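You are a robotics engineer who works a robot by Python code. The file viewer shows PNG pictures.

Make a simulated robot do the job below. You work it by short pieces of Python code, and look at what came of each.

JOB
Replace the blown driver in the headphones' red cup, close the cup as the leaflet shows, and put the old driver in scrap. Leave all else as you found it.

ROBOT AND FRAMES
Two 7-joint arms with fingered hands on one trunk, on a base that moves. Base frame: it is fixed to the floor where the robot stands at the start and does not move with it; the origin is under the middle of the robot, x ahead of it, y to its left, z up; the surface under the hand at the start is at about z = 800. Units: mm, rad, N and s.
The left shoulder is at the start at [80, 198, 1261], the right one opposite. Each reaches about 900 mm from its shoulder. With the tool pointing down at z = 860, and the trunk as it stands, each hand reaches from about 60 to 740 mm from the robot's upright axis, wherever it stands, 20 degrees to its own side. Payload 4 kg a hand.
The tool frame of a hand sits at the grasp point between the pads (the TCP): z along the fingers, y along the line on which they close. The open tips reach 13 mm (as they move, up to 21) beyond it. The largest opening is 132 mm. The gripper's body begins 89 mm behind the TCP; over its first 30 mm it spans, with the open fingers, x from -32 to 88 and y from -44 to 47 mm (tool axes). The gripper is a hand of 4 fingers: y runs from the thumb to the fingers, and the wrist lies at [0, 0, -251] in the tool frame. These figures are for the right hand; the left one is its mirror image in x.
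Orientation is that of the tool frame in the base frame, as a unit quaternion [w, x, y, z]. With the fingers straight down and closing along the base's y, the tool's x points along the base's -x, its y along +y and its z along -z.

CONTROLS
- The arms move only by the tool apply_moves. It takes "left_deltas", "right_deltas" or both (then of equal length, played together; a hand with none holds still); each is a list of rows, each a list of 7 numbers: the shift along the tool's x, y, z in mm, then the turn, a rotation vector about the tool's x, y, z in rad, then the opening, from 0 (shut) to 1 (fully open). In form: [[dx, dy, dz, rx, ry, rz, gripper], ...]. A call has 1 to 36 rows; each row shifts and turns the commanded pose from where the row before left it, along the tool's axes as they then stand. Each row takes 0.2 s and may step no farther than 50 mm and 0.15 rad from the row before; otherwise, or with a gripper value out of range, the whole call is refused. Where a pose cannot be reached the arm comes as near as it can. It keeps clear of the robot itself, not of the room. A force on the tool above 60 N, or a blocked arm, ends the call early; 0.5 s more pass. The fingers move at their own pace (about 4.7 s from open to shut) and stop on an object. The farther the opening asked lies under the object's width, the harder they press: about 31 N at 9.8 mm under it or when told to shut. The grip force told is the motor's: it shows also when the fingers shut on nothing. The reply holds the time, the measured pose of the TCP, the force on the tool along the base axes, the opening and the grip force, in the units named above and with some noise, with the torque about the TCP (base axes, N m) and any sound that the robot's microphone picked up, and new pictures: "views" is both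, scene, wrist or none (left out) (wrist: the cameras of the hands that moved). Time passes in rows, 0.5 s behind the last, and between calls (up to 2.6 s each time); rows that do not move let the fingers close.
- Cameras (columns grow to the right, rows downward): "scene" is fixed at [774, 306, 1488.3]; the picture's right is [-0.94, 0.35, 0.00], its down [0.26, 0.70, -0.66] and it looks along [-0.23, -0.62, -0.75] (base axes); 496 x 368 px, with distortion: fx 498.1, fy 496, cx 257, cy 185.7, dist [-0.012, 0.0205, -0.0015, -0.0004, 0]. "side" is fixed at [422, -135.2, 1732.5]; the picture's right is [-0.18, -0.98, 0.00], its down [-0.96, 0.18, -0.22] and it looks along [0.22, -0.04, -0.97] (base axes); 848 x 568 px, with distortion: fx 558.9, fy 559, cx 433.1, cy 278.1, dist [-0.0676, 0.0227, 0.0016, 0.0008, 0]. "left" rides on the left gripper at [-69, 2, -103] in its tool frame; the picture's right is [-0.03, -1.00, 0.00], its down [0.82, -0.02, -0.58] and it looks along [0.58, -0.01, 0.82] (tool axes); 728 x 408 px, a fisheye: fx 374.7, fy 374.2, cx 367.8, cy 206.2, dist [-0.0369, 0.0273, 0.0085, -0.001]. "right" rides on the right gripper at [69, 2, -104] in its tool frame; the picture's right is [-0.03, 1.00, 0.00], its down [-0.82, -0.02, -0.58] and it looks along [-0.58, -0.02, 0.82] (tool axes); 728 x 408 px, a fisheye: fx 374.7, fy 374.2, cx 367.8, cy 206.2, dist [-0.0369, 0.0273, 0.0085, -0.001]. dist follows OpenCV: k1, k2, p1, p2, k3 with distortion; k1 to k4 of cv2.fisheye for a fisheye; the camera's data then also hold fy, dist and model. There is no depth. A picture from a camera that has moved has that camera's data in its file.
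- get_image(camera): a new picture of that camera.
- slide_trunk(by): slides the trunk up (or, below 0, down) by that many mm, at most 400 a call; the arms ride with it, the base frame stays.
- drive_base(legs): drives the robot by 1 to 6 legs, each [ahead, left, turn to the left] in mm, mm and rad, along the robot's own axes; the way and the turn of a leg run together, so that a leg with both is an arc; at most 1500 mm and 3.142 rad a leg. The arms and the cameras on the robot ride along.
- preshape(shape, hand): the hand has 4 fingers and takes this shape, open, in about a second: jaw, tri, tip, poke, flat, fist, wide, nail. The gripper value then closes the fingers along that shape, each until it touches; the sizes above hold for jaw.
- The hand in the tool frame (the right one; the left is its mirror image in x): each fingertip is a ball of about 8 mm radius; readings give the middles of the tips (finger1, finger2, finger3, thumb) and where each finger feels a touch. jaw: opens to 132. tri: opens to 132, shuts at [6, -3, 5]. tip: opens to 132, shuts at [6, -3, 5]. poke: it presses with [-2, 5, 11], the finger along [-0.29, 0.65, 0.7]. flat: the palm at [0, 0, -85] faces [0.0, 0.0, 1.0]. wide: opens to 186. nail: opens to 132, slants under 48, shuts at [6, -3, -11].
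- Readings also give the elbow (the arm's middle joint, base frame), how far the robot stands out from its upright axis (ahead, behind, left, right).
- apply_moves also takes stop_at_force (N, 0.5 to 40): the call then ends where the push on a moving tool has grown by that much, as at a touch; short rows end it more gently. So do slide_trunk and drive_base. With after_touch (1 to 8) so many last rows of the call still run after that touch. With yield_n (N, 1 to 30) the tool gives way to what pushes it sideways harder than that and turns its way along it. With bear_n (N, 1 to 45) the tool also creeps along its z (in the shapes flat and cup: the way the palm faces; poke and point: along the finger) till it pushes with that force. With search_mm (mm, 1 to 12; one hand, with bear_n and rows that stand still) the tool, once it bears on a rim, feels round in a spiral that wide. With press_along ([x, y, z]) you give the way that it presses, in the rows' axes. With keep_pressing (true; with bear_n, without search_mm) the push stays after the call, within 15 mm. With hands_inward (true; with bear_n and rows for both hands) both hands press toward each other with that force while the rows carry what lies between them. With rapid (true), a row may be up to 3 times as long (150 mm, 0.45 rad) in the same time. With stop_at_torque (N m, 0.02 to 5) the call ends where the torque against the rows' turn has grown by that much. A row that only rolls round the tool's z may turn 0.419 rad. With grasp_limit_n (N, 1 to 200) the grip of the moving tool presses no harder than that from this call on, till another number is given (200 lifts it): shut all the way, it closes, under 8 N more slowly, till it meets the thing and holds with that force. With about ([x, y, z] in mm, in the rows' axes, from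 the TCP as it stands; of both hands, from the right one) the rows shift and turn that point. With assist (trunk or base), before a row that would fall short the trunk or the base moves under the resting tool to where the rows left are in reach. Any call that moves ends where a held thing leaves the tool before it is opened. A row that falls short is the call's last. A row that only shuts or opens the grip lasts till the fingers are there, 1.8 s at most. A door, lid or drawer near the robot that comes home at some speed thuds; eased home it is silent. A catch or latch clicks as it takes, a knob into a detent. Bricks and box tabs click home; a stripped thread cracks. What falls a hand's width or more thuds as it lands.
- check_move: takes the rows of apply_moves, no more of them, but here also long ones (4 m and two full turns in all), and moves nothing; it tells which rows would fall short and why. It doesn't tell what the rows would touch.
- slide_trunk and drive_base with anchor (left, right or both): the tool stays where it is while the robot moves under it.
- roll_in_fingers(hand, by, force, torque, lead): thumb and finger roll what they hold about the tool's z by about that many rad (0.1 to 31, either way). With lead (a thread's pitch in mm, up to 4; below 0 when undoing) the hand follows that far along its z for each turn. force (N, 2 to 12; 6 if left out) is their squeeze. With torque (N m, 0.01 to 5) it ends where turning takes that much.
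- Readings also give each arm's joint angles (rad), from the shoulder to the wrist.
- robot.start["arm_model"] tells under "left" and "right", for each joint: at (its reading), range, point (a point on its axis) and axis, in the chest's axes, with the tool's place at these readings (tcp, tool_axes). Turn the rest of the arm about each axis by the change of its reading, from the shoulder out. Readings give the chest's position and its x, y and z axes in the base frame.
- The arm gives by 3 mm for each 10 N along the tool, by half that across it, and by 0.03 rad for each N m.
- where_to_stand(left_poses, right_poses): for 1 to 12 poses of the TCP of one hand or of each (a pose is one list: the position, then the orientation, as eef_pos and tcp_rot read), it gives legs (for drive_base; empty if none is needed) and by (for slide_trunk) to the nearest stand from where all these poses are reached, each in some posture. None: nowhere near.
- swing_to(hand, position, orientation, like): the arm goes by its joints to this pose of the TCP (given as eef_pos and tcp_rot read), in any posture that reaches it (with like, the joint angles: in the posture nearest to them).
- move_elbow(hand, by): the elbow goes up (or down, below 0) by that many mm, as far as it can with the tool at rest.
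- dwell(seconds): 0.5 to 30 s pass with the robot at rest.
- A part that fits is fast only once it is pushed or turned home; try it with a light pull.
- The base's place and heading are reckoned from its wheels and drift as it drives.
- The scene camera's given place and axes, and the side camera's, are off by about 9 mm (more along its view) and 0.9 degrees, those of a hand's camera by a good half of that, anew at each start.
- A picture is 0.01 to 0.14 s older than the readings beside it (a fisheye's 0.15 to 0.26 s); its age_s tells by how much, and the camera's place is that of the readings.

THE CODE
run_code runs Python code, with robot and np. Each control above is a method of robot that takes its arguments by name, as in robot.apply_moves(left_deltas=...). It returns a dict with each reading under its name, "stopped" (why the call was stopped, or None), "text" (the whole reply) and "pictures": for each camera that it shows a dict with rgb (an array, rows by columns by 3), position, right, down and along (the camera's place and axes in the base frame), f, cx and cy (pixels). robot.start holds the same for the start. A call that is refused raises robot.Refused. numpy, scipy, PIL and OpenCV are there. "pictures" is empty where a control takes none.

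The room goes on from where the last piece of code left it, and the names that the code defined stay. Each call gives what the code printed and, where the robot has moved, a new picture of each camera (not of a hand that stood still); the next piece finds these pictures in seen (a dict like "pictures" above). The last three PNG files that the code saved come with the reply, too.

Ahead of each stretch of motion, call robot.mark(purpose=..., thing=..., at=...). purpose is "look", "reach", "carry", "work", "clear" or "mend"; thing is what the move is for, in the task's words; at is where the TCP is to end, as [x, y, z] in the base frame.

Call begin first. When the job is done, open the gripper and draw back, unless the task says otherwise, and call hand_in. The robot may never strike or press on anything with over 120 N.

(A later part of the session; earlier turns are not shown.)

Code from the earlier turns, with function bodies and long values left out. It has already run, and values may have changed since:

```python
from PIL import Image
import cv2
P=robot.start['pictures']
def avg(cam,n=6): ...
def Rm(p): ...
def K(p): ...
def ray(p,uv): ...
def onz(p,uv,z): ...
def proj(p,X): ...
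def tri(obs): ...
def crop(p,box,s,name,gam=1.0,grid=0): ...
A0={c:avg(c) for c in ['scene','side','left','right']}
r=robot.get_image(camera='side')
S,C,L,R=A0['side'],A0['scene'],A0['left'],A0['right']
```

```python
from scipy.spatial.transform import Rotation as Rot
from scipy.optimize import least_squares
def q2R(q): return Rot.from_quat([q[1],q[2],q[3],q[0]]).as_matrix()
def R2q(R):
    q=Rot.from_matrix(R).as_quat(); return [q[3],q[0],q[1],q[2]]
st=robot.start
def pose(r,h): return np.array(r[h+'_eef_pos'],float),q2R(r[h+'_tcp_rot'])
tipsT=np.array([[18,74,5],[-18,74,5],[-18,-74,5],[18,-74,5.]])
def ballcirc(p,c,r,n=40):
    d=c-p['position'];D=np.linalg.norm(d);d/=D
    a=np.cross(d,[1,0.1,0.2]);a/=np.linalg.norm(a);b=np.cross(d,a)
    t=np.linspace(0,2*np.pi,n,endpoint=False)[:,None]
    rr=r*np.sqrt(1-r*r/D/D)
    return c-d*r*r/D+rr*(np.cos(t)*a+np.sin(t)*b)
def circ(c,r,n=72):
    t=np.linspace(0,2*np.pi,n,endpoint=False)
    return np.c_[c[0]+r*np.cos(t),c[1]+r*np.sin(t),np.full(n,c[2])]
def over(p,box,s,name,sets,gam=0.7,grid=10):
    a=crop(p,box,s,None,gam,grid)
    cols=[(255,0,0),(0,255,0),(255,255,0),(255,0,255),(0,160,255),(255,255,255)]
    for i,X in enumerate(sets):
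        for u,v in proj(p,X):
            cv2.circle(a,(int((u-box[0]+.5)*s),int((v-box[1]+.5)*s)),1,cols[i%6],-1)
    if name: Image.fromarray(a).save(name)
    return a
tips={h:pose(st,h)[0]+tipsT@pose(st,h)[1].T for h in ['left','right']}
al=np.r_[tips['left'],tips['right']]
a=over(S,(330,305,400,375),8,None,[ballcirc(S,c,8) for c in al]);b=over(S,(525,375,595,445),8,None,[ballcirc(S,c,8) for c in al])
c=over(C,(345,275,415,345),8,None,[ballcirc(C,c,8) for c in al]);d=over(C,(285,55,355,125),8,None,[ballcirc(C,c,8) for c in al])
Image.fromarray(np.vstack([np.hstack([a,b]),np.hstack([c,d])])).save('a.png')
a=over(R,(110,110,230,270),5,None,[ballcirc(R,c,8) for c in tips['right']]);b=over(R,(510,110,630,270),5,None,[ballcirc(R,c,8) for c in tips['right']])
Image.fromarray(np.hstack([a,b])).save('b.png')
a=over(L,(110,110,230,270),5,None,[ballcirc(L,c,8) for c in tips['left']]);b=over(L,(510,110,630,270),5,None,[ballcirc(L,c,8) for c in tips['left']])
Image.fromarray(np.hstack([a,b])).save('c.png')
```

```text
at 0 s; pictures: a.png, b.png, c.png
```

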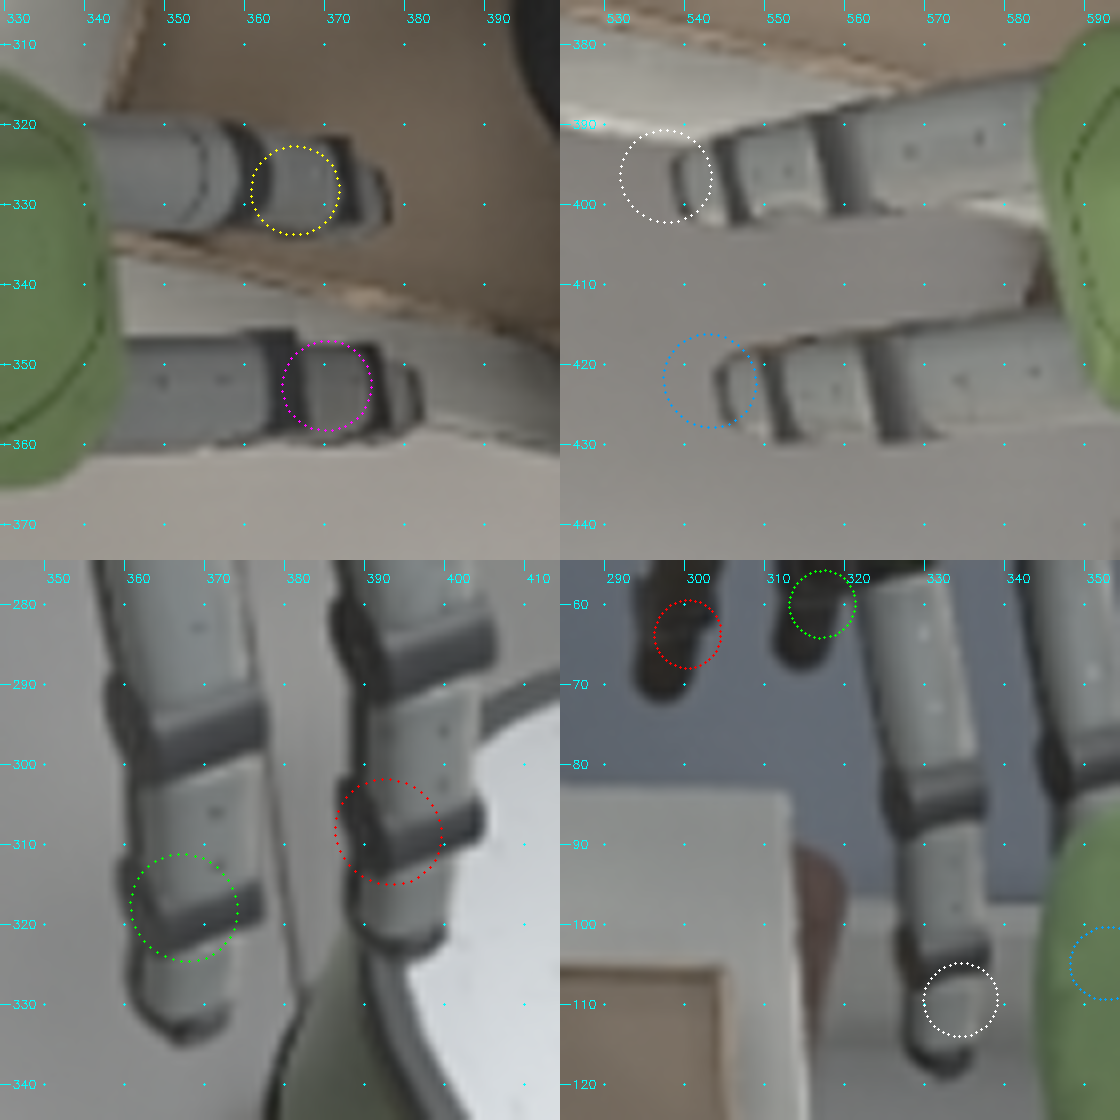

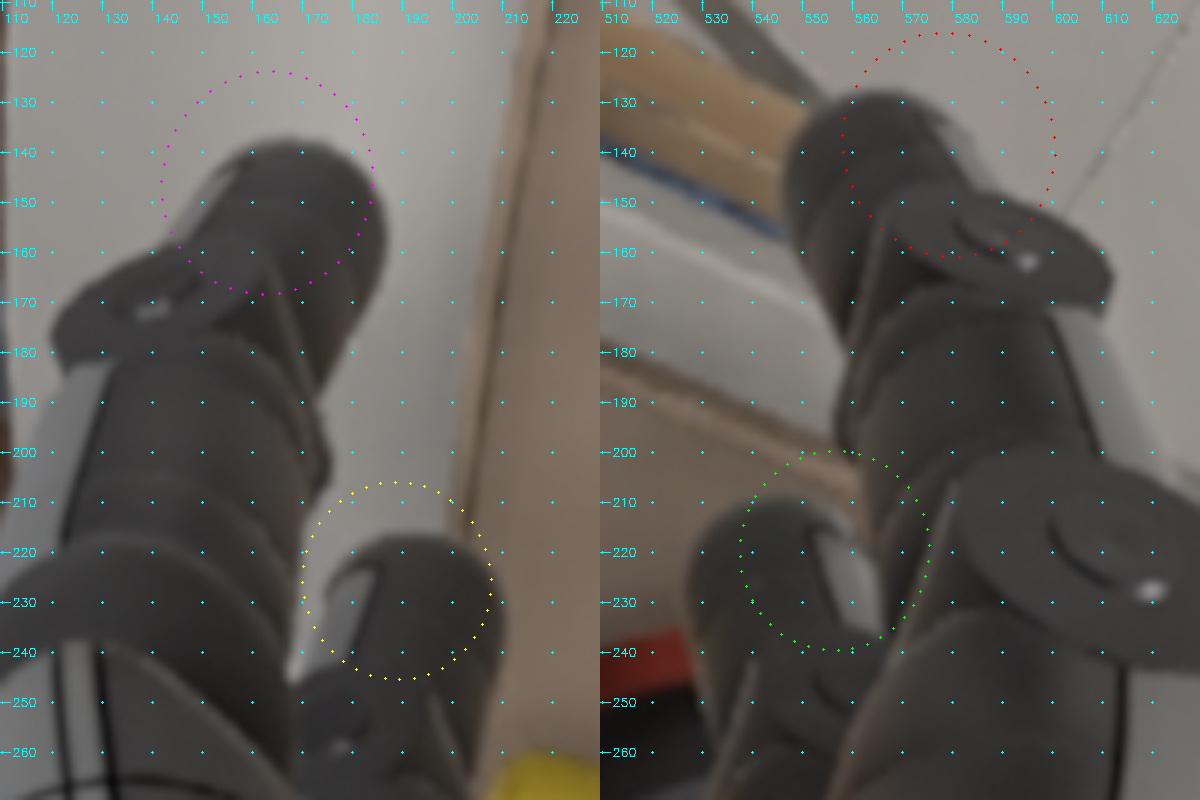

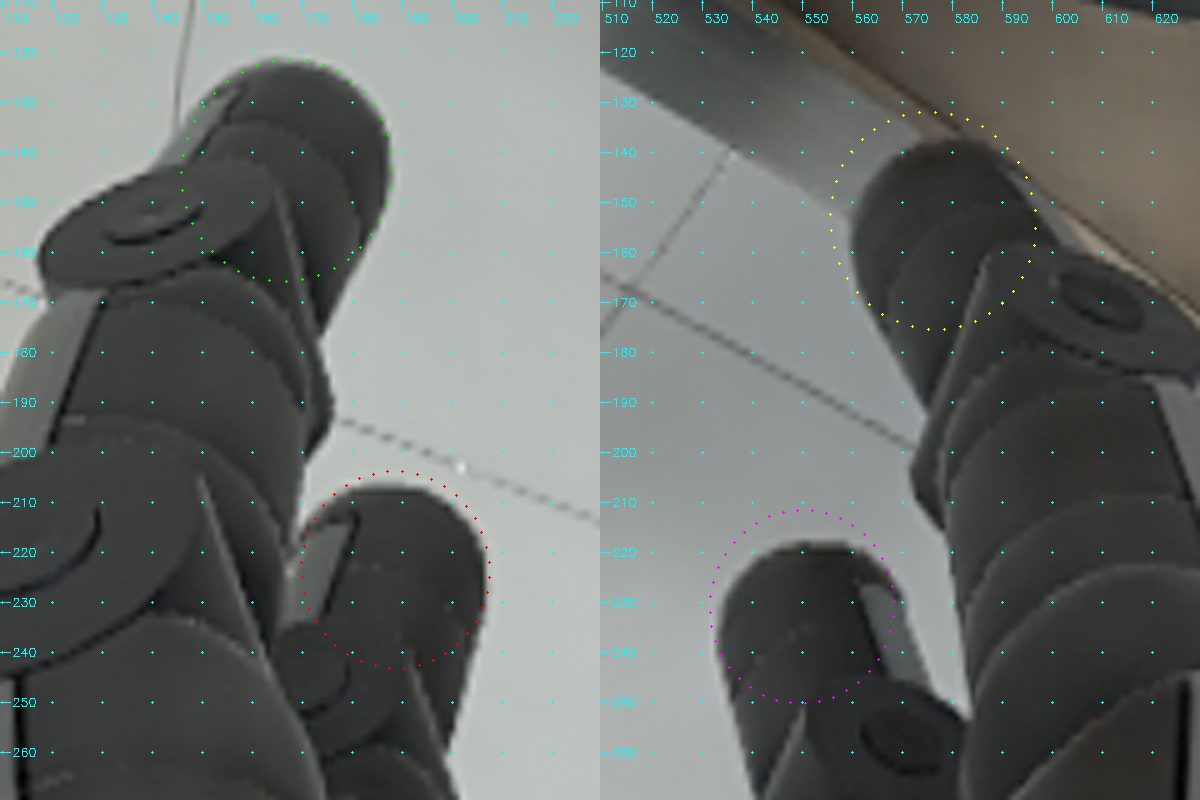

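```python
from scipy.ndimage import map_coordinates, gaussian_filter
CAL={c:np.zeros(6) for c in ['side','scene','left','right']}
def fix(p,c,x=None):
    x=CAL[c] if x is None else x
    q=dict(p); M=Rm(p); u,_,vt=np.linalg.svd(M); M=u@vt
    q['position']=p['position']+x[:3]@M
    M2=Rot.from_rotvec(x[3:]).as_matrix().T@M
    q['right'],q['down'],q['along']=M2
    return q
TO=[('right',tips['right'][3],(166.5,159.5)),('right',tips['right'][2],(191.5,236)),('right',tips['right'][0],(567.5,150)),('right',tips['right'][1],(546,229.5)),
('left',tips['left'][0],(188.5,226)),('left',tips['left'][1],(167,143.5)),('left',tips['left'][2],(580,159)),('left',tips['left'][3],(552,237)),
('side',tips['left'][2],(373,329.2)),('side',tips['left'][3],(377,354.2)),('side',tips['right'][1],(543.8,397.5)),('side',tips['right'][0],(549.3,423.5)),
('scene',tips['left'][0],(394,317.5)),('scene',tips['left'][1],(367,328.5)),('scene',tips['right'][1],(332,114.6)),('scene',tips['right'][2],(297.5,68.3)),('scene',tips['right'][3],(314.7,64.2))]
def edges(p,uv,w=3,sign=0,closed=True,chan=None,minc=2):
    g=np.asarray(p['rgb'],float); g=g.mean(2) if chan is None else g@np.array(chan,float)
    t=np.roll(uv,-1,0)-np.roll(uv,1,0); n=np.c_[t[:,1],-t[:,0]]; n/=np.linalg.norm(n,axis=1,keepdims=True)
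    if np.mean(np.sum(n*(uv-uv.mean(0)),1))<0: n=-n
    s=np.arange(-w,w+.01,.1); out=[]
    for a,b in zip(uv,n):
        if not(2<a[0]<g.shape[1]-3 and 2<a[1]<g.shape[0]-3): out.append([np.nan,np.nan]); continue
        f=lambda s:map_coordinates(g,[a[1]+s*b[1],a[0]+s*b[0]],order=1,mode='nearest')
        d=gaussian_filter(f(s+.7)-f(s-.7),4); d=np.abs(d) if sign==0 else d*sign
        i=np.argmax(d)
        out.append(a+s[i]*b if 0<i<len(s)-1 and d[i]>minc else [np.nan,np.nan])
    return np.array(out)
def ell(pts,n=60):
    (cx,cy),(a,b),an=cv2.fitEllipse(np.array(pts,np.float32)); t=np.linspace(0,2*np.pi,n,endpoint=False); an=np.radians(an)
    x=a/2*np.cos(t);y=b/2*np.sin(t)
    return np.c_[cx+x*np.cos(an)-y*np.sin(an),cy+x*np.sin(an)+y*np.cos(an)]
def cp(pts,o,s): return np.array(pts,float)/s-0.5+np.array(o)
def ok(e): return e[~np.isnan(e[:,0])]
def axell(cx,cy,a,b,n=60):
    t=np.linspace(0,2*np.pi,n,endpoint=False); return np.c_[cx+a*np.cos(t),cy+b*np.sin(t)]
E={}
E['drv','right']=ok(edges(R,ell(cp([(110,280),(160,195),(290,152),(390,185),(432,265),(380,360),(255,405),(150,365)],(370,190),6)),2,-1))
E['drv','side']=ok(edges(S,axell(545,339.2,12.4,12.4),2,-1))
e=ok(edges(C,axell(273.9,154.3,10.8,7.6),1.5,-1));E['drv','scene']=e
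E['red','side']=ok(edges(S,axell(481.4,317.6,17,17),2,-1))
E['blue','side']=ok(edges(S,axell(420.4,304.2,17,17),2,-1))
E['red','scene']=ok(edges(C,axell(268.6,188.2,16,12),2,-1))
E['blue','scene']=ok(edges(C,axell(267,235,17.5,14),2,-1))
e=ok(edges(R,ell(cp([(970,522),(900,545),(820,600),(770,685),(800,740),(890,764),(965,755)],(370,190),6)),2,-1));E['red','right']=e[e[:,0]<528]
E['red','left']=ok(edges(L,ell(cp([(1130,557),(1195,590),(1030,620),(950,760),(930,860),(960,935),(1020,960),(1120,910),(1195,795)],(528,0),6)),2,-1))
E['blue','left']=ok(edges(L,ell(cp([(670,12),(790,70),(850,250),(790,450),(620,544),(490,470),(433,300),(500,110)],(528,0),6)),2,-1))
print({k:len(v) for k,v in E.items()})
a=np.hstack([crop(S,(360,170,400,210),8,None,.8,10),crop(S,(636,225,676,265),8,None,.8,10),crop(S,(700,112,740,152),8,None,.8,10),crop(S,(555,183,595,223),8,None,.8,10)])
b=np.hstack([crop(C,(112,295,152,335),8,None,.8,10),crop(C,(162,85,202,125),8,None,.8,10),crop(C,(294,300,334,340),8,None,.8,10),crop(C,(125,132,165,172),8,None,.8,10)])
c=np.hstack([crop(R,(660,240,700,280),8,None,.8,10),crop(R,(205,65,245,105),8,None,.8,10),crop(L,(372,5,412,45),8,None,.8,10),crop(R,(295,350,335,390),8,None,.8,10)])
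Image.fromarray(np.vstack([a,b,c])).save('a.png')
```

```text
{('drv', 'right'): 60, ('drv', 'side'): 60, ('drv', 'scene'): 59, ('red', 'side'): 60, ('blue', 'side'): 60, ('red', 'scene'): 60, ('blue', 'scene'): 60, ('red', 'right'): 29, ('red', 'left'): 46, ('blue', 'left'): 58}
at 0 s; pictures: a.png
```

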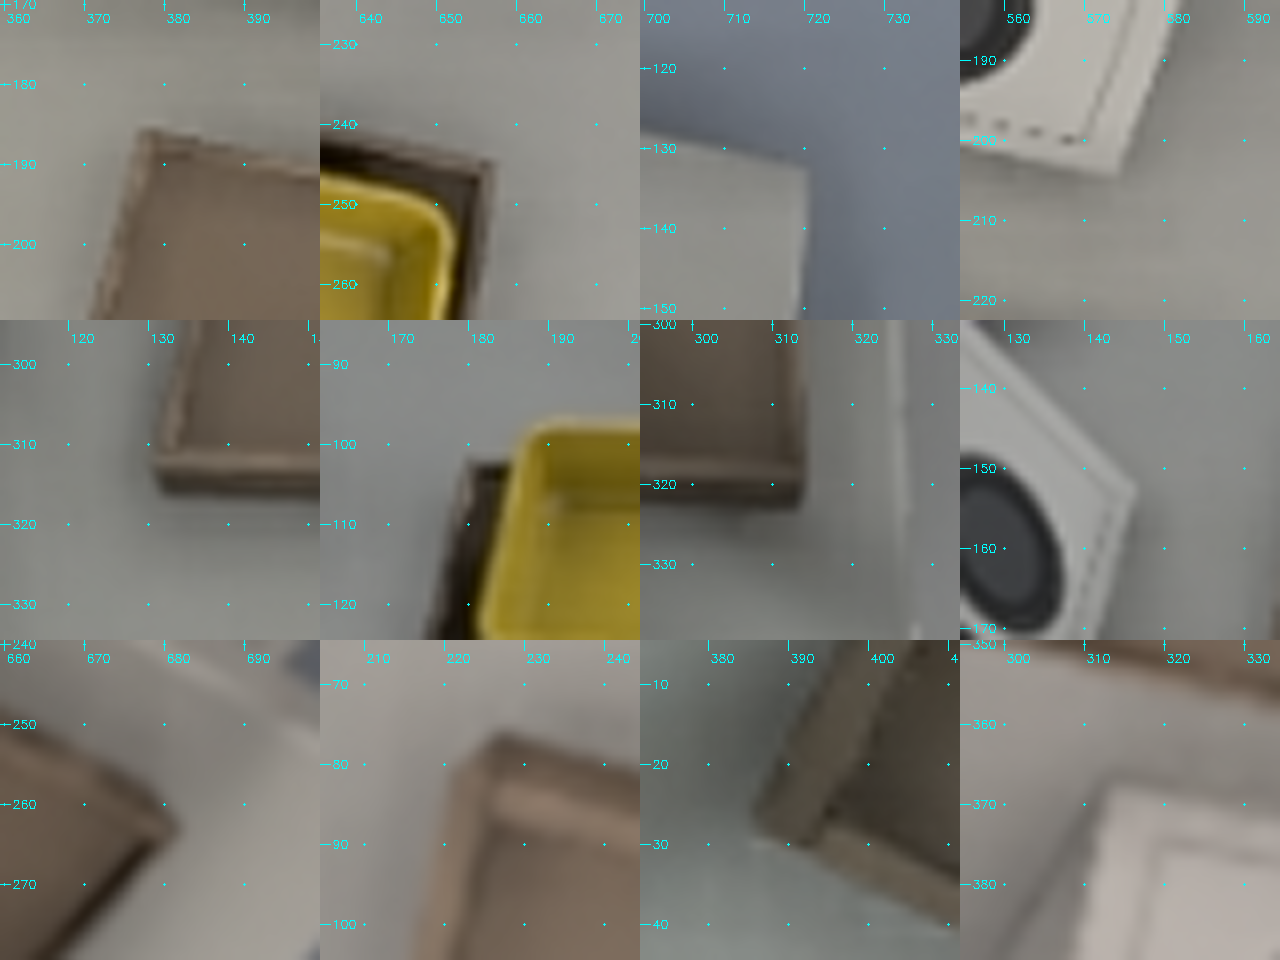

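```python
PT={'FL':[('side',(376.8,185.6)),('scene',(130.3,313))],
'FR':[('side',(657.5,244.6)),('scene',(179.5,102.2))],
'NL':[('scene',(314.4,319.3)),('right',(682.2,262.8)),('left',(385.3,27.2))],
'NR':[('scene',(305.4,105.5)),('right',(221,80.8))],
'leaf':[('side',(574.3,204.5)),('scene',(146.6,152.8)),('right',(312.8,367.8))]}
cams=['side','scene','left','right']
def unpack(x):
    cal={c:x[6*i:6*i+6] for i,c in enumerate(cams)}; y=x[24:]
    cir={'drv':y[0:4],'red':np.r_[y[4:6],y[8:10]],'blue':np.r_[y[6:8],y[8:10]]}
    pt={k:np.r_[y[10+2*i:12+2*i],y[18]] for i,k in enumerate(['FL','FR','NL','NR'])}; pt['leaf']=y[19:22]
    return cal,cir,pt
def circres(p,e,c):
    X=onz(p,e,c[2]); d=X[:,:2]-c[:2]; n=np.linalg.norm(d,axis=1)
    Y=np.c_[c[:2]+d/n[:,None]*c[3],np.full(len(n),c[2])]
    u=proj(p,Y); T=np.c_[-d[:,1]/n,d[:,0]/n,0*n]; t=proj(p,Y+.1*T)-u; t/=np.linalg.norm(t,axis=1,keepdims=True)
    return (e-u)[:,0]*t[:,1]-(e-u)[:,1]*t[:,0]
def res0(x):
    cal,cir,pt=unpack(x); Q={c:fix(A0[c],c,cal[c]) for c in cams}; r=[]
    for c in cams:
        s=1 if c in('side','scene') else .6
        r+=list(cal[c]/(s*np.array([5,5,8,.009,.009,.009])))
    for c,X,uv in TO: r+=list((proj(Q[c],X)[0]-uv)/(0.8 if c in('side','scene') else 1.5))
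    for k,o in PT.items():
        for c,uv in o: r+=list((proj(Q[c],pt[k])[0]-uv)/.7)
    for (k,c),e in E.items(): r+=list(circres(Q[c],e,cir[k])/1.5)
    return np.array(r)
x0=np.r_[np.zeros(24),500,-329,813,20,546,-236,586,-144,832,27,800,-110,620,-550,570,-10,380,-450,805,700,-430,800]
sol=least_squares(res0,x0,x_scale=np.r_[np.tile([1,1,1,.002,.002,.002],4),np.ones(22)],loss='soft_l1')
cal,cir,pt=unpack(sol.x);print(cal,cir,pt,sol.cost,sep='\n')
print(sol.fun[24:24+34+24].round(1))
print(np.sqrt(np.diag(np.linalg.inv(sol.jac.T@sol.jac)))[24:])
CAL.update(cal); X0=sol.x.copy()
S,C,L,R=[fix(A0[c],c) for c in cams]
```

```text
{'side': array([-2.478, -0.633, -0.806,  0.002, -0.007,  0.003]), 'scene': array([ 1.412, -1.729, 12.93 ,  0.01 ,  0.004,  0.003]), 'left': array([-0.941, -2.003,  1.443, -0.006,  0.002, -0.006]), 'right': array([ 1.862, -4.215, -5.776, -0.002, -0.001,  0.006])}
{'drv': array([ 496.32 , -324.775,  821.391,   20.304]), 'red': array([ 547.012, -227.17 ,  847.007,   26.776]), 'blue': array([ 586.256, -135.269,  847.007,   26.776])}
{'FL': array([816.825, -97.954, 810.768]), 'FR': array([ 620.351, -556.621,  810.768]), 'NL': array([569.282,   8.399, 810.768]), 'NR': array([ 372.687, -450.538,  810.768]), 'leaf': array([ 719.933, -434.005,  804.32 ])}
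17.161932054331178
[-0.4  0.5  0.2 -0.5  0.3  0.1  0.3 -1.3 -0.1 -0.3 -0.3  1.2  0.1 -0.6  0.3 -1.3 -0.6  0.7 -0.6 -0.1  0.2  0.2  0.3 -0.3 -0.9 -0.2  0.3 -1.6  0.4 -0.3  0.2
  0.1 -0.1  0.4  0.6 -0.3  0.3  0.5 -0.2  0.1 -0.1 -0.5 -0.6  1.6 -0.3  0.4  0.1  0.6 -0.  -0.5  0.1  0.  -0.   0.  -0.2 -0.4  0.2 -0.2]
[0.592 0.465 0.88  0.151 0.564 0.493 0.513 0.49  0.807 0.103 1.49  1.424 1.341 1.899 0.768 0.553 0.779 1.157 1.526 1.391 1.23  1.922]
at 0 s; pictures: none, as the robot has not moved
```

```python
red=cir['red'][:2].copy();blue=cir['blue'][:2].copy();drv=cir['drv'][:2].copy()
def fitrz(obs,c,z0,r0):
    f=lambda x:np.concatenate([circres(p,np.array(e,float),np.r_[cc,x]) for (p,e),cc in zip(obs,c)])
    s=least_squares(f,[z0,r0]);return s.x.round(1),np.abs(s.fun).max().round(1)
# bottom of the shell
print('shell bottom',fitrz([(R,cp([(930,272),(830,302),(740,355),(670,425),(635,490)],(370,190),6)),(L,cp([(690,700),(695,790),(720,855),(760,900)],(528,0),6)),(L,cp([(205,20),(165,130),(153,220),(175,340),(230,440)],(528,0),6))],[red,red,blue],805,40))
print('pad bottom',fitrz([(R,cp([(940,343),(850,366),(760,420),(690,500),(660,560)],(370,190),6)),(L,cp([(770,640),(750,720),(745,800),(770,890)],(528,0),6)),(L,cp([(255,20),(220,130),(209,240),(228,370),(265,465)],(528,0),6))],[red,red,blue],820,43))
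print('pad wall top',fitrz([(R,cp([(950,455),(850,490),(750,565),(690,650),(672,720)],(370,190),6)),(L,cp([(1180,443),(1050,485),(930,625),(865,780),(848,900),(880,1020)],(528,0),6))],[red,red],840,43))
print('pad top',fitrz([(R,cp([(950,502),(850,540),(760,615),(715,700)],(370,190),6)),(L,cp([(1180,492),(1060,530),(960,660),(900,810),(895,890),(930,1000)],(528,0),6))],[red,red],848,37))
print('drv bottom',fitrz([(R,cp([(290,92),(200,112),(140,165),(360,110),(400,160)],(370,190),6)),(C,cp([(875,256),(830,245),(925,243)],(165,135),8)),(L,cp([(1066,1070),(1075,1110)],(528,0),6))],[drv]*3,806,20))
e=ok(edges(S,axell(481,318.3,27,27),2,1));X=onz(S,e,835);print(np.median(np.linalg.norm(X[:,:2]-red,axis=1)))
# band
print('band end red',tri([(S,(502.5,285)),(C,(231.2,187.7)),(R,(458.5,312.3))]))
print('band end blue',tri([(S,(415.5,265.5)),(C,(224.3,257.5))]))
bo=cp([(186,350),(230,200),(330,105),(520,58),(700,110),(830,240),(878,400),(860,498)],(385,215),7)
bi=cp([(250,360),(285,245),(370,160),(520,126),(670,170),(770,270),(808,400),(797,485)],(385,215),7)
for b in (bo,bi):
    X=onz(S,b,816); s=least_squares(lambda x:np.linalg.norm(X[:,:2]-x[:2],axis=1)-x[2],[630,-200,70]);print(s.x)
print('scrap',tri([(S,(595.5,288.5)),(C,(227,126)),(R,(297,306))]),tri([(S,(602,241.5)),(C,(183.5,125)),(R,(280,350))]))
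print(onz(S,[(602,241),(650,251),(644,298),(595,288),(623,270)],833))
print('leaflet',tri([(S,(635,40)),(C,(24.5,31))]),tri([(S,(344,157)),(C,(88.5,362))]))
print(onz(S,[(344,157),(574,204)],804))
# leaflet enlarged
crop(A0['side'],(430,40,620,140),7.5,'a.png',.8)
crop(A0['side'],(345,30,505,180),8,'b.png',.7)
crop(A0['scene'],(0,80,110,270),7,'c.png',.7)
```

```text
shell bottom (array([813.4,  40.5]), np.float64(0.9))
pad bottom (array([827.2,  41.4]), np.float64(1.6))
pad wall top (array([848.6,  41.9]), np.float64(1.4))
pad top (array([850.5,  36.2]), np.float64(0.8))
drv bottom (array([808.4,  19.5]), np.float64(1.4))
44.32829990028421
band end red (array([ 598.603, -276.474,  816.77 ]), [0.1, 0.3, 0.5])
band end blue (array([ 658.154, -138.712,  817.373]), [0.5, 0.5])
[ 637.43  -210.5     84.379]
[ 635.968 -210.151   68.298]
scrap (array([ 559.509, -421.933,  834.575]), [2.3, 2.6, 0.4]) (array([ 637.232, -454.515,  832.458]), [1.1, 0.7, 1.0])
[[ 638.906 -455.179  833.   ]
 [ 607.138 -531.011  833.   ]
 [ 531.171 -499.413  833.   ]
 [ 562.51  -423.405  833.   ]
 [ 583.629 -477.236  833.   ]]
leaflet (array([ 858.199, -493.588, 1063.693]), [0.1, 0.1]) (array([885.67 , -47.605, 805.227]), [0.7, 0.7])
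[[ 885.587  -47.211  804.   ]
 [ 721.055 -433.845  804.   ]]
at 0 s; pictures: a.png, b.png, c.png
```

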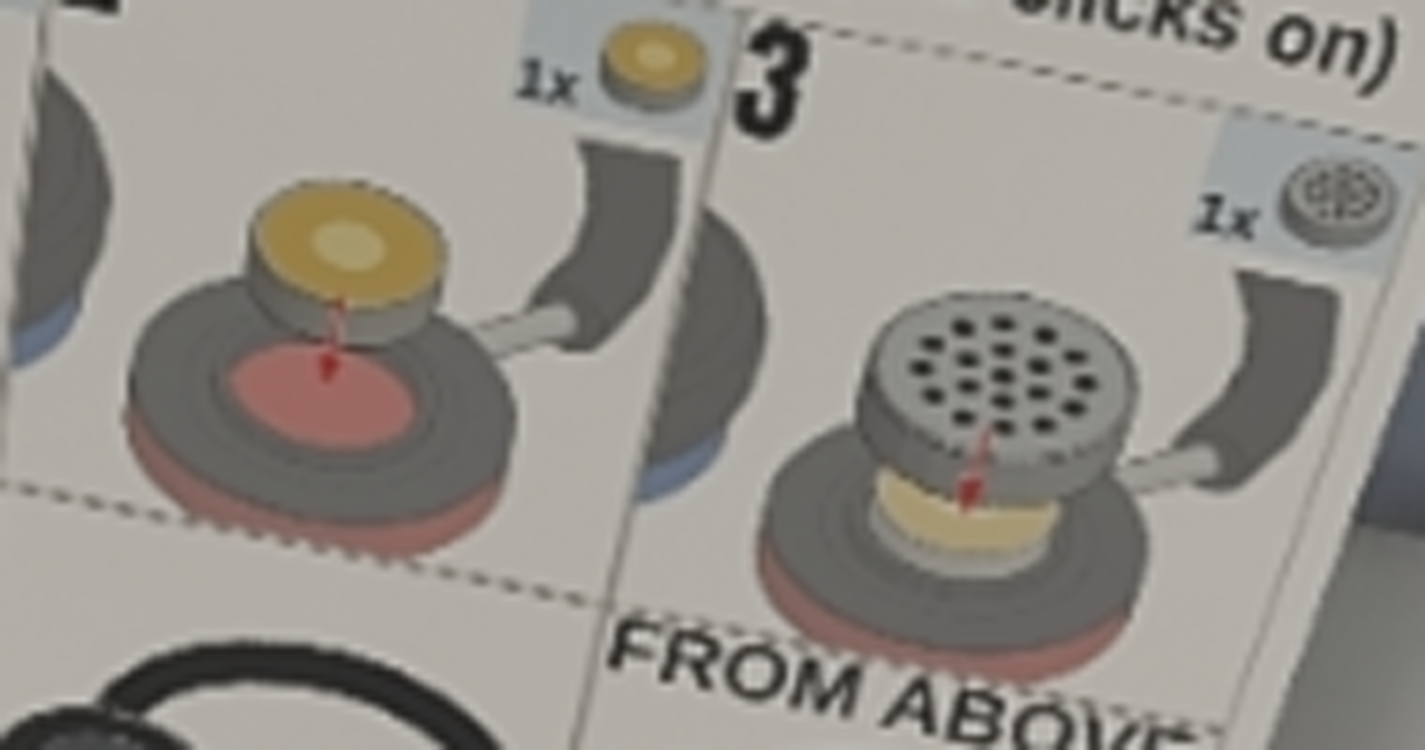

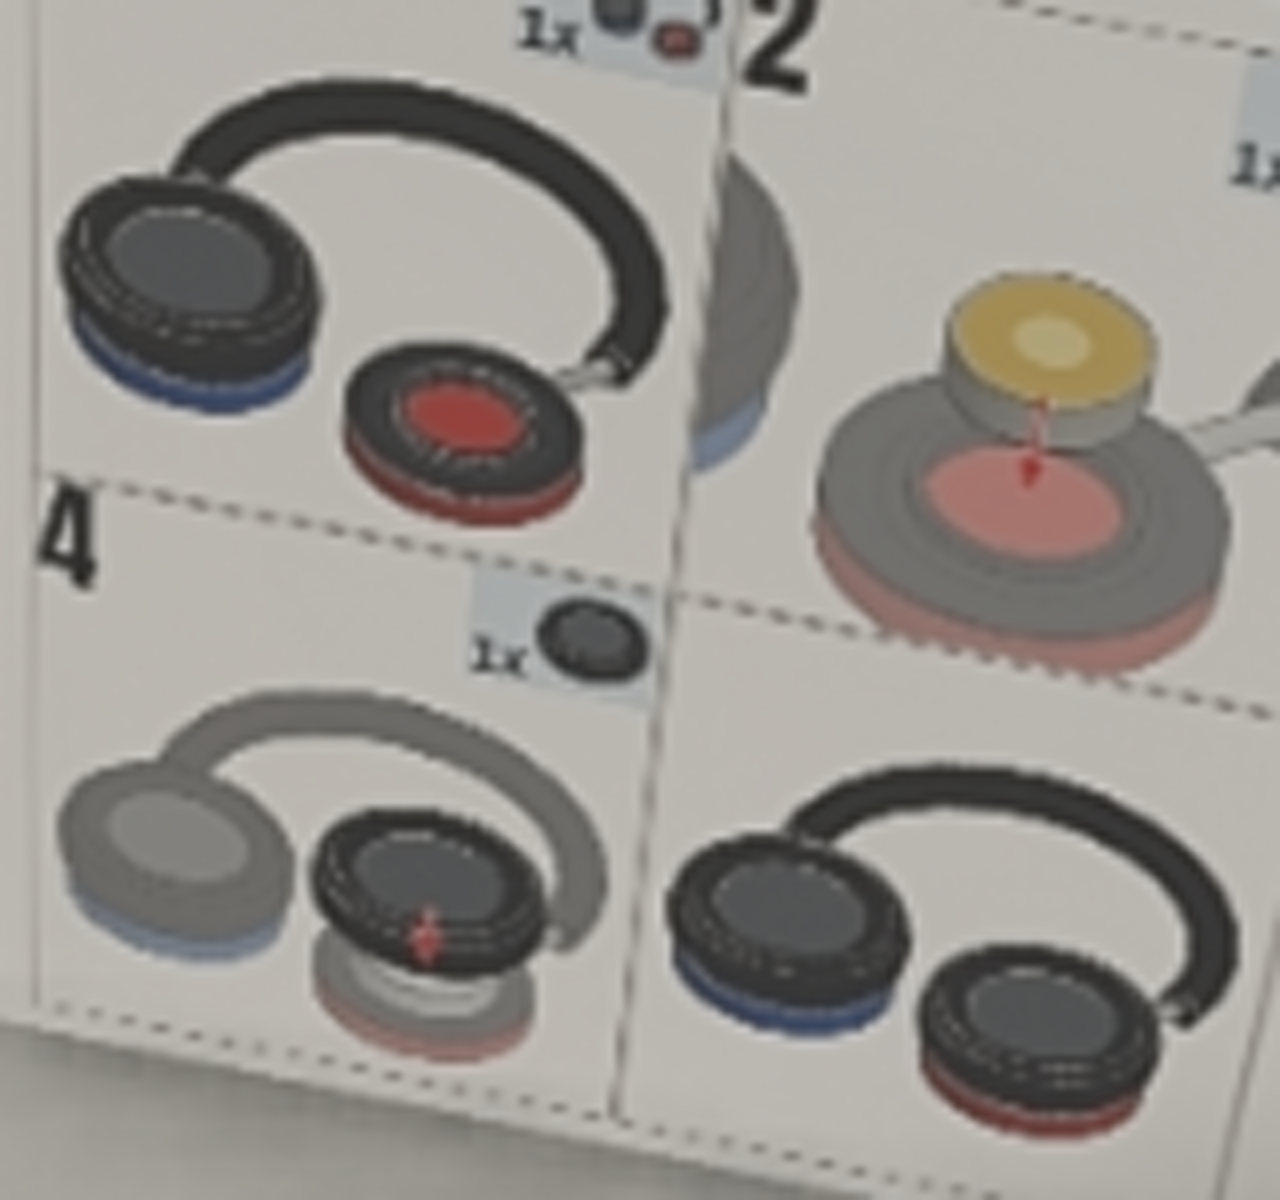

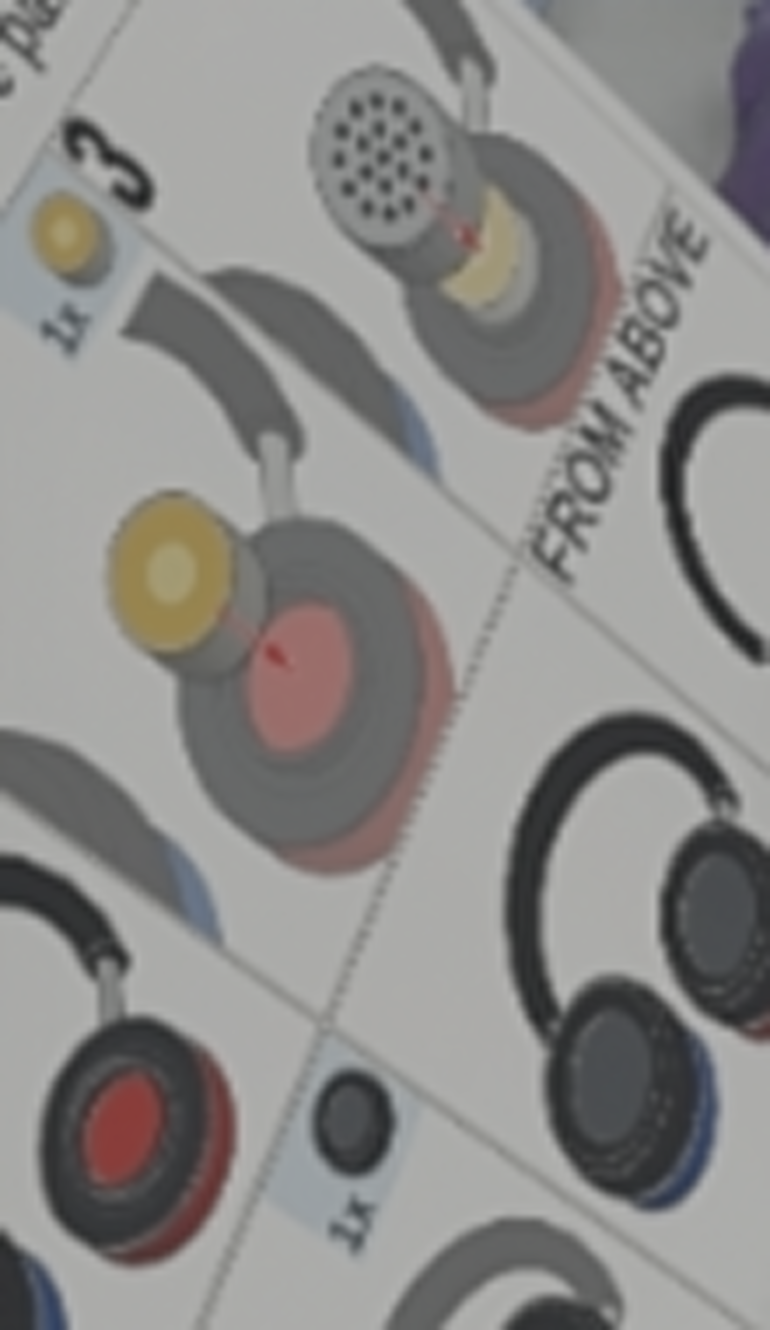

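```python
from scipy.spatial.transform import Slerp
from scipy.interpolate import BSpline
RD=np.diag([-1.,1,-1])
def Rz(d): return Rot.from_euler('z',d,degrees=True).as_matrix()
def down(yaw): return Rz(yaw)@RD
def lean(yaw,t): return Rz(yaw)@Rot.from_euler('x',-t,degrees=True).as_matrix()@RD
last=robot.start
def path(h,pts,R1=None,g=None,n=12,rot=(0,1),start=None):
    """smooth curve with pts as control points; ends exactly on the last"""
    p0,R0=start or pose(last,h); R1=R0 if R1 is None else R1
    c=np.array([p0]+[np.array(p,float) for p in pts]); k=min(2,len(c)-1)
    kn=np.r_[np.zeros(k),np.linspace(0,1,len(c)-k+1),np.ones(k)]
    D=BSpline(kn,c,k)(np.linspace(0,1,400)); s=np.r_[0,np.cumsum(np.linalg.norm(np.diff(D,axis=0),axis=1)+1e-9)]; s/=s[-1]
    t=np.arange(1,n+1)/n; u=(1-np.cos(np.pi*t))/2
    Ps=np.c_[[np.interp(u,s,D[:,i]) for i in range(3)]].T
    w=np.clip((t-rot[0])/(rot[1]-rot[0]),0,1); w=(1-np.cos(np.pi*w))/2
    Rs=Slerp([0,1],Rot.from_matrix([R0,R1]))(w).as_matrix()
    G=np.full(n,g) if np.isscalar(g) else np.array([g(x) for x in t])
    rows=[];p,Rr=p0,R0
    for a,b,gg in zip(Ps,Rs,G):
        rows.append([float(v) for v in np.r_[Rr.T@(a-p),Rot.from_matrix(Rr.T@b).as_rotvec(),gg]]);p,Rr=a,b
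    return rows
def show(r,hs=('left','right')):
    print('t',r.get('clock'),'stopped:',r['stopped'])
    for h in hs:
        p,Rr=pose(r,h)
        print(h,p,'yaw %.1f'%np.degrees(np.arctan2(-Rr[1,0],-Rr[0,0])),'z',Rr[:,2],'F',r[h+'_contact_force'],'T',r[h+'_torque'],'w',r[h+'_width'],'gf',r[h+'_finger_force'])
        print('   tips',r[h+'_fingertips'],'q',r[h+'_joint angles'])
    for k in r:
        if k not in robot.start: print('  ',k,':',r[k])
def do(f='apply_moves',quiet=False,**kw):
    global last
    last=getattr(robot,f)(**kw)
    if not quiet: show(last)
    return last
u=np.r_[(blue-red)/np.linalg.norm(blue-red),0]
RL=lean(-18,40);print(RL)
tipL=np.r_[blue,849+8]-5*u
pL=tipL-RL@[0,8,5];print(pL)
YR=67;RR=down(YR)
rl=path('left',[pL+[0,25,62],pL+[0,0,14]],RL,0.0,24)
rr=path('right',[np.r_[red,929],np.r_[red,895]],RR,0.78,24)
print(robot.check_move(left_deltas=rl,right_deltas=rr)['text'])
print(tri([(S,(312,374)),(C,(406,200))]), tri([(S,(294,277)),(C,(303,231))]))
crop(C,(270,0,496,345),3.5,'a.png',.8,20)
```

```text
[[-0.951  0.237 -0.199]
 [ 0.309  0.729 -0.611]
 [ 0.    -0.643 -0.766]]
[ 583.392 -142.639  865.973]
left hand would fall short: row 17, 18, 19, 20, 21, 22 (row 17: joint 5 at its end (1 is at the shoulder); short by 5.0 mm and 0.017 rad; another posture of the arm reaches the last pose; with assist the robot looks for a place from which the rows are in reach)
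left fingertips at the last pose, as now bent (base frame): [[616.0, -95.0, 830.0], [582.0, -84.0, 830.0], [547.0, -192.0, 925.0], [581.0, -203.0, 925.0]]
right fingertips at the last pose, as now bent (base frame): [[473.0, -215.0, 890.0], [487.0, -181.0, 890.0], [623.0, -239.0, 890.0], [609.0, -272.0, 890.0]]
(array([ 484.57 ,   12.728, 1052.692]), [4.7, 4.7]) (array([ 609.947,   15.551, 1055.976]), [1.1, 1.1])
at 0 s; pictures: scene, side, a.png
```

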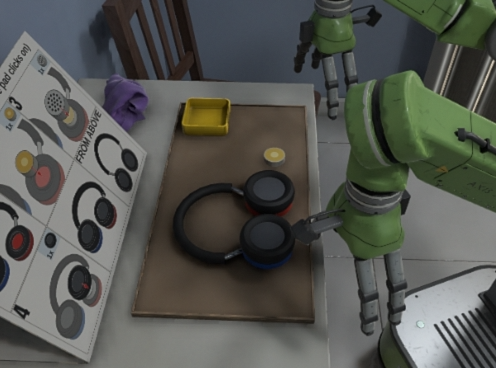

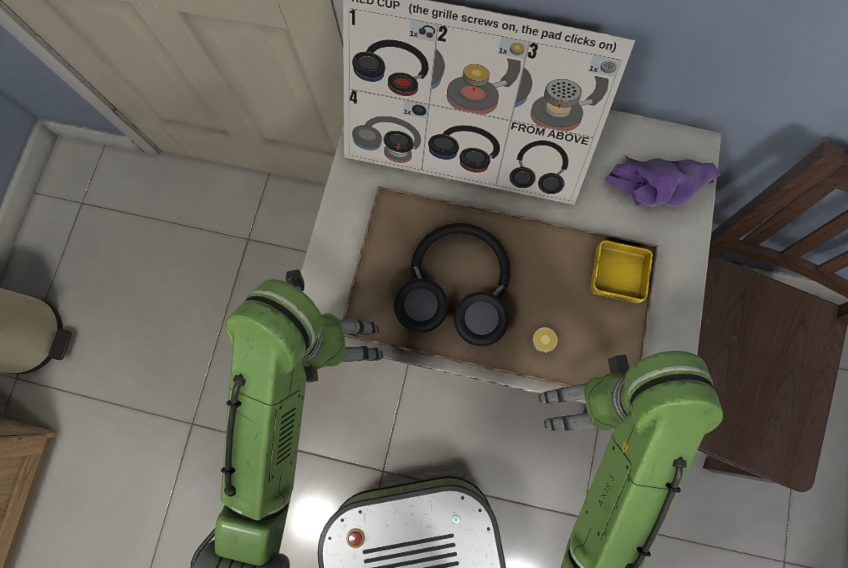

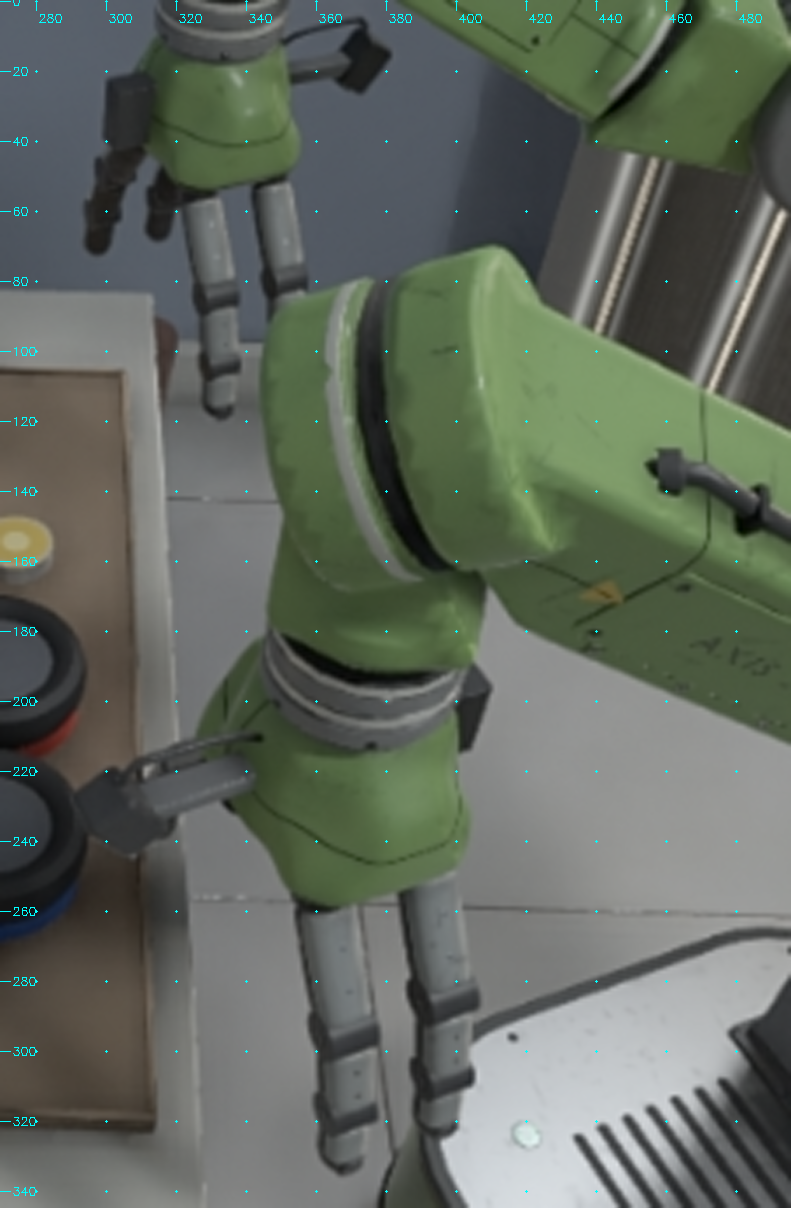

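```python
AM=robot.start['arm_model']
def fk(h,q,r=None,dz=0):
    r=r or last; m=AM[h]; Rr=np.eye(3);t=np.zeros(3);pts=[]
    for i in range(7):
        a=np.array(m['axis'][i]);a=a/np.linalg.norm(a);p=np.array(m['point'][i]);pts.append(Rr@p+t)
        Ri=Rot.from_rotvec(a*(q[i]-m['at'][i])).as_matrix()
        t=t+Rr@(p-Ri@p);Rr=Rr@Ri
    Cx=np.array(r['chest axes']).T;c=np.array(r['chest position'])+[0,0,dz]
    return Cx@(Rr@m['tcp']+t)+c,Cx@Rr@np.array(m['tool_axes']).T,np.array(pts)@Cx.T+c
def ik(h,p,Rt,q0,dz=0):
    lo,hi=np.array(AM[h]['range']).T;q0=np.clip(q0,lo+1e-3,hi-1e-3)
    def f(q):
        a,b,_=fk(h,q,dz=dz);return np.r_[a-p,300*Rot.from_matrix(b.T@Rt).as_rotvec(),1*(q-q0)]
    s=least_squares(f,q0,bounds=(lo,hi));return s.x,np.linalg.norm(s.fun[:6])
print(fk('left',last['left_joint angles'])[0])
for yaw,t in [(-18,40),(-18,30),(-10,35),(0,40),(0,35),(10,40),(10,45),(20,45),(20,50),(30,50)]:
    RL=lean(yaw,t);pL=tipL-RL@[0,8,5]
    rl=path('left',[pL+[0,25,62],pL+[0,0,14]],RL,0.0,24)
    q,e=ik('left',pL,RL,np.array(last['left_joint angles']))
    print(yaw,t,q,round(e,1),fk('left',q)[2][[3,5]].round().tolist(),robot.check_move(left_deltas=rl,right_deltas=rr)['text'].split('\n')[0][:120])
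q,e=ik('right',np.r_[red,850],RR,np.array(last['right_joint angles']));print(q,e,fk('right',q)[2].round())
```

```text
[528.998  16.111 930.786]
-18 40 [-0.359  0.878 -0.21   1.208  2.862  2.32  -2.225] 57.8 [[326.0, 105.0, 1045.0], [609.0, -1.0, 1103.0]] left hand would fall short: row 17, 18, 19, 20, 21, 22 (row 17: joint 5 at its end (1 is at the shoulder); short by 5.0 
-18 30 [-0.402  0.923 -0.209  1.101  2.862  2.177 -2.143] 18.7 [[330.0, 91.0, 1057.0], [611.0, -29.0, 1096.0]] left hand would fall short: row 21, 22 (row 21: joint 5 at its end (1 is at the shoulder); short by 4.0 mm and 0.017 rad
-10 35 [-0.392  0.837 -0.21   1.28   2.862  2.206 -2.   ] 40.0 [[314.0, 100.0, 1035.0], [591.0, -14.0, 1101.0]] left hand would fall short: row 19, 20, 21, 22 (row 19: joint 5 at its end (1 is at the shoulder); short by 7.0 mm and 0
0 40 [-0.4    0.744 -0.21   1.466  2.862  2.17  -1.778] 61.4 [[293.0, 107.0, 1012.0], [562.0, -7.0, 1107.0]] left hand would fall short: row 17, 18, 19, 20, 21, 22 (row 17: joint 5 at its end (1 is at the shoulder); short by 6.0 
0 35 [-0.411  0.769 -0.21   1.403  2.862  2.129 -1.766] 39.3 [[298.0, 102.0, 1018.0], [569.0, -16.0, 1101.0]] left hand would fall short: row 19, 20, 21, 22 (row 19: joint 5 at its end (1 is at the shoulder); short by 7.0 mm and 0
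10 40 [-0.432  0.675 -0.21   1.573  2.862  2.046 -1.519] 56.4 [[274.0, 108.0, 997.0], [536.0, -13.0, 1102.0]] left hand would fall short: row 17, 18, 19, 20, 21, 22 (row 17: joint 5 at its end (1 is at the shoulder); short by 4.0 
10 45 [-0.431  0.647 -0.21   1.637  2.862  2.057 -1.507] 78.7 [[267.0, 111.0, 991.0], [526.0, -8.0, 1107.0]] left hand would fall short: row 16, 17, 18, 19, 20, 21, 22 (row 16: joint 5 at its end (1 is at the shoulder); short by 
20 45 [-0.473  0.573 -0.21   1.718  2.862  1.886 -1.232] 66.6 [[245.0, 113.0, 977.0], [498.0, -16.0, 1094.0]] left hand would fall short: row 16, 17, 18, 19, 20, 21, 22 (row 16: joint 5 at its end (1 is at the shoulder); short by 
20 50 [-0.487  0.537 -0.21   1.781  2.862  1.85  -1.185] 87.5 [[235.0, 116.0, 970.0], [483.0, -16.0, 1095.0]] left hand would fall short: row 15, 16, 17, 18, 19, 20, 21, 22 (row 15: joint 5 at its end (1 is at the shoulder); short
30 50 [-0.529  0.462 -0.21   1.821  2.862  1.642 -0.916] 66.3 [[212.0, 120.0, 958.0], [458.0, -23.0, 1073.0]] left hand would fall short: row 16, 17, 18, 19, 20, 21, 22 (row 16: joint 5 at its end (1 is at the shoulder); short by 
[ 0.062 -0.015  1.122  0.746  2.265  2.352 -0.537] 0.008075157350280016 [[  81. -198. 1362.]
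 [  81. -198. 1262.]
 [  78. -198. 1094.]
 [ 244. -208. 1051.]
 [ 348. -215. 1044.]
 [ 547. -227. 1101.]
 [ 547. -227. 1031.]]
at 0 s; pictures: scene, side
```

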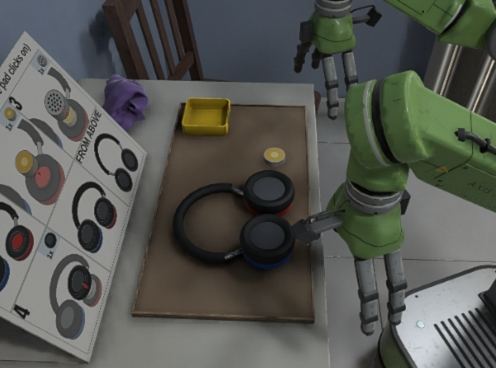

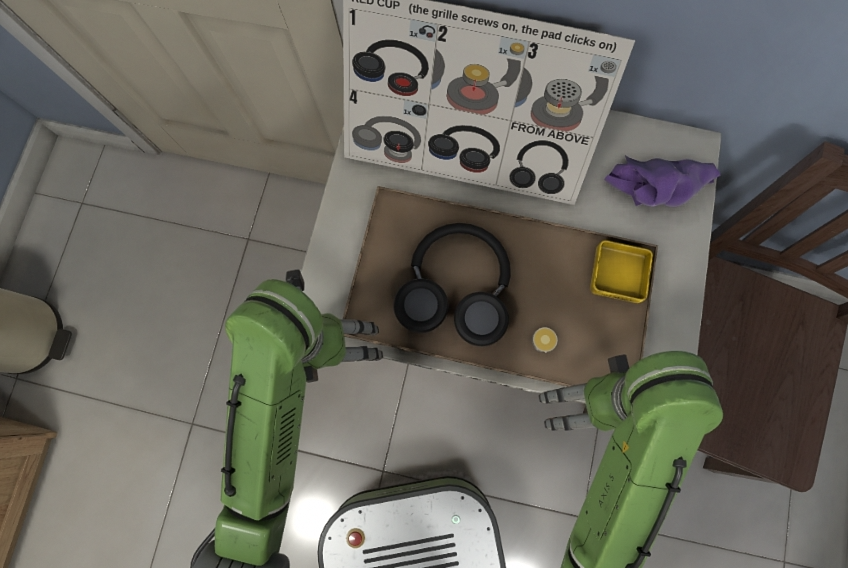

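```python
q0=np.array(last['left_joint angles'])
for dz in (0,-80,80):
  for yaw in (-40,-20,0,20,40,55):
    out=[]
    for t in (20,25,30,35,45):
        RL=lean(yaw,t);pL=tipL-RL@[0,8,5]
        q,e=ik('left',pL,RL,q0,dz);out.append('%d:%.0f(%.2f)'%(t,e,q[4]))
    print(dz,yaw,out)
for yaw,t in [(-20,40),(-10,40),(0,45)]:
    RL=lean(yaw,t);pL=tipL-RL@[0,8,5]
    for j7 in (-2,0,2):
        q,e=ik('left',pL,RL,np.r_[q0[:4],-1.5,-2.3,j7]);print(yaw,t,q,round(e,1))
for yaw,t in [(-20,22),(-20,25),(-20,27),(0,25),(0,28)]:
    RL=lean(yaw,t);pL=tipL-RL@[0,8,5]
    rl=path('left',[pL+[0,25,62],pL+[0,0,-8]],RL,0.0,24)
    print(yaw,t,robot.check_move(left_deltas=rl,right_deltas=rr)['text'].split('\n')[0][:220])
```

```text
0 -40 ['20:0(2.82)', '25:5(2.86)', '30:18(2.86)', '35:33(2.86)', '45:62(2.86)']
0 -20 ['20:0(2.82)', '25:0(2.86)', '30:18(2.86)', '35:38(2.86)', '45:76(2.86)']
0 0 ['20:0(2.80)', '25:0(2.86)', '30:18(2.86)', '35:39(2.86)', '45:84(2.86)']
0 20 ['20:0(2.75)', '25:0(2.85)', '30:4(2.86)', '35:25(2.86)', '45:67(2.86)']
0 40 ['20:0(2.65)', '25:0(2.72)', '30:0(2.80)', '35:0(2.86)', '45:24(2.86)']
0 55 ['20:0(2.55)', '25:0(2.60)', '30:0(2.64)', '35:0(2.69)', '45:0(2.80)']
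-80 -40 ['20:0(2.64)', '25:0(2.74)', '30:0(2.84)', '35:6(2.86)', '45:32(2.86)']
-80 -20 ['20:0(2.66)', '25:0(2.77)', '30:0(2.86)', '35:8(2.86)', '45:46(2.86)']
-80 0 ['20:0(2.66)', '25:0(2.77)', '30:0(2.86)', '35:11(2.86)', '45:56(2.86)']
-80 20 ['20:0(2.60)', '25:0(2.71)', '30:0(2.82)', '35:0(2.86)', '45:40(2.86)']
-80 40 ['20:0(2.50)', '25:0(2.58)', '30:0(2.67)', '35:0(2.76)', '45:1(2.86)']
-80 55 ['20:0(2.40)', '25:0(2.46)', '30:0(2.51)', '35:0(2.57)', '45:0(2.69)']
80 -40 ['20:22(2.86)', '25:35(2.86)', '30:51(2.86)', '35:66(2.86)', '45:96(2.86)']
80 -20 ['20:16(2.86)', '25:33(2.86)', '30:52(2.86)', '35:71(2.86)', '45:109(2.86)']
80 0 ['20:9(2.86)', '25:28(2.86)', '30:49(2.86)', '35:70(2.86)', '45:114(2.86)']
80 20 ['20:0(2.86)', '25:14(2.86)', '30:33(2.86)', '35:53(2.86)', '45:93(2.86)']
80 40 ['20:0(2.78)', '25:0(2.85)', '30:3(2.86)', '35:17(2.86)', '45:46(2.86)']
80 55 ['20:0(2.68)', '25:0(2.72)', '30:0(2.76)', '35:0(2.80)', '45:0(2.86)']
-20 40 [ 0.016  0.578 -0.211  1.558 -2.862 -2.862 -2.712] 490.7
-20 40 [-0.324  0.816  0.544  0.035  1.243 -1.748  1.978] 0.0
-20 40 [-0.324  0.77   0.469  0.245  1.28  -1.84   2.078] 0.0
-10 40 [ 0.071  0.554 -0.211  1.612 -2.862 -2.862 -2.639] 500.1
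-10 40 [-0.328  0.569  0.848  0.035  1.201 -1.654  2.109] 0.0
-10 40 [-0.328  0.533  0.704  0.327  1.241 -1.769  2.232] 0.0
0 45 [ 0.035  0.568 -0.211  1.217 -2.862 -2.862 -3.002] 494.2
0 45 [-0.889  2.164  1.658  2.566 -2.862 -0.992 -0.198] 467.3
0 45 [-0.31   0.329  0.815  0.472  1.255 -1.66   2.325] 0.0
-20 22 every row is in reach
-20 25 every row is in reach
-20 27 left hand would fall short: row 22 (row 22: joint 5 at its end (1 is at the shoulder); short by 4.0 mm and 0.0 rad; another posture of the arm reaches the last pose; with assist the robot looks for a place from which the
0 25 every row is in reach
0 28 left hand would fall short: row 21, 22 (row 21: joint 5 at its end (1 is at the shoulder); short by 4.0 mm and 0.017 rad; another posture of the arm reaches the last pose; with assist the robot looks for a place from whi
at 0 s; pictures: scene, side
```

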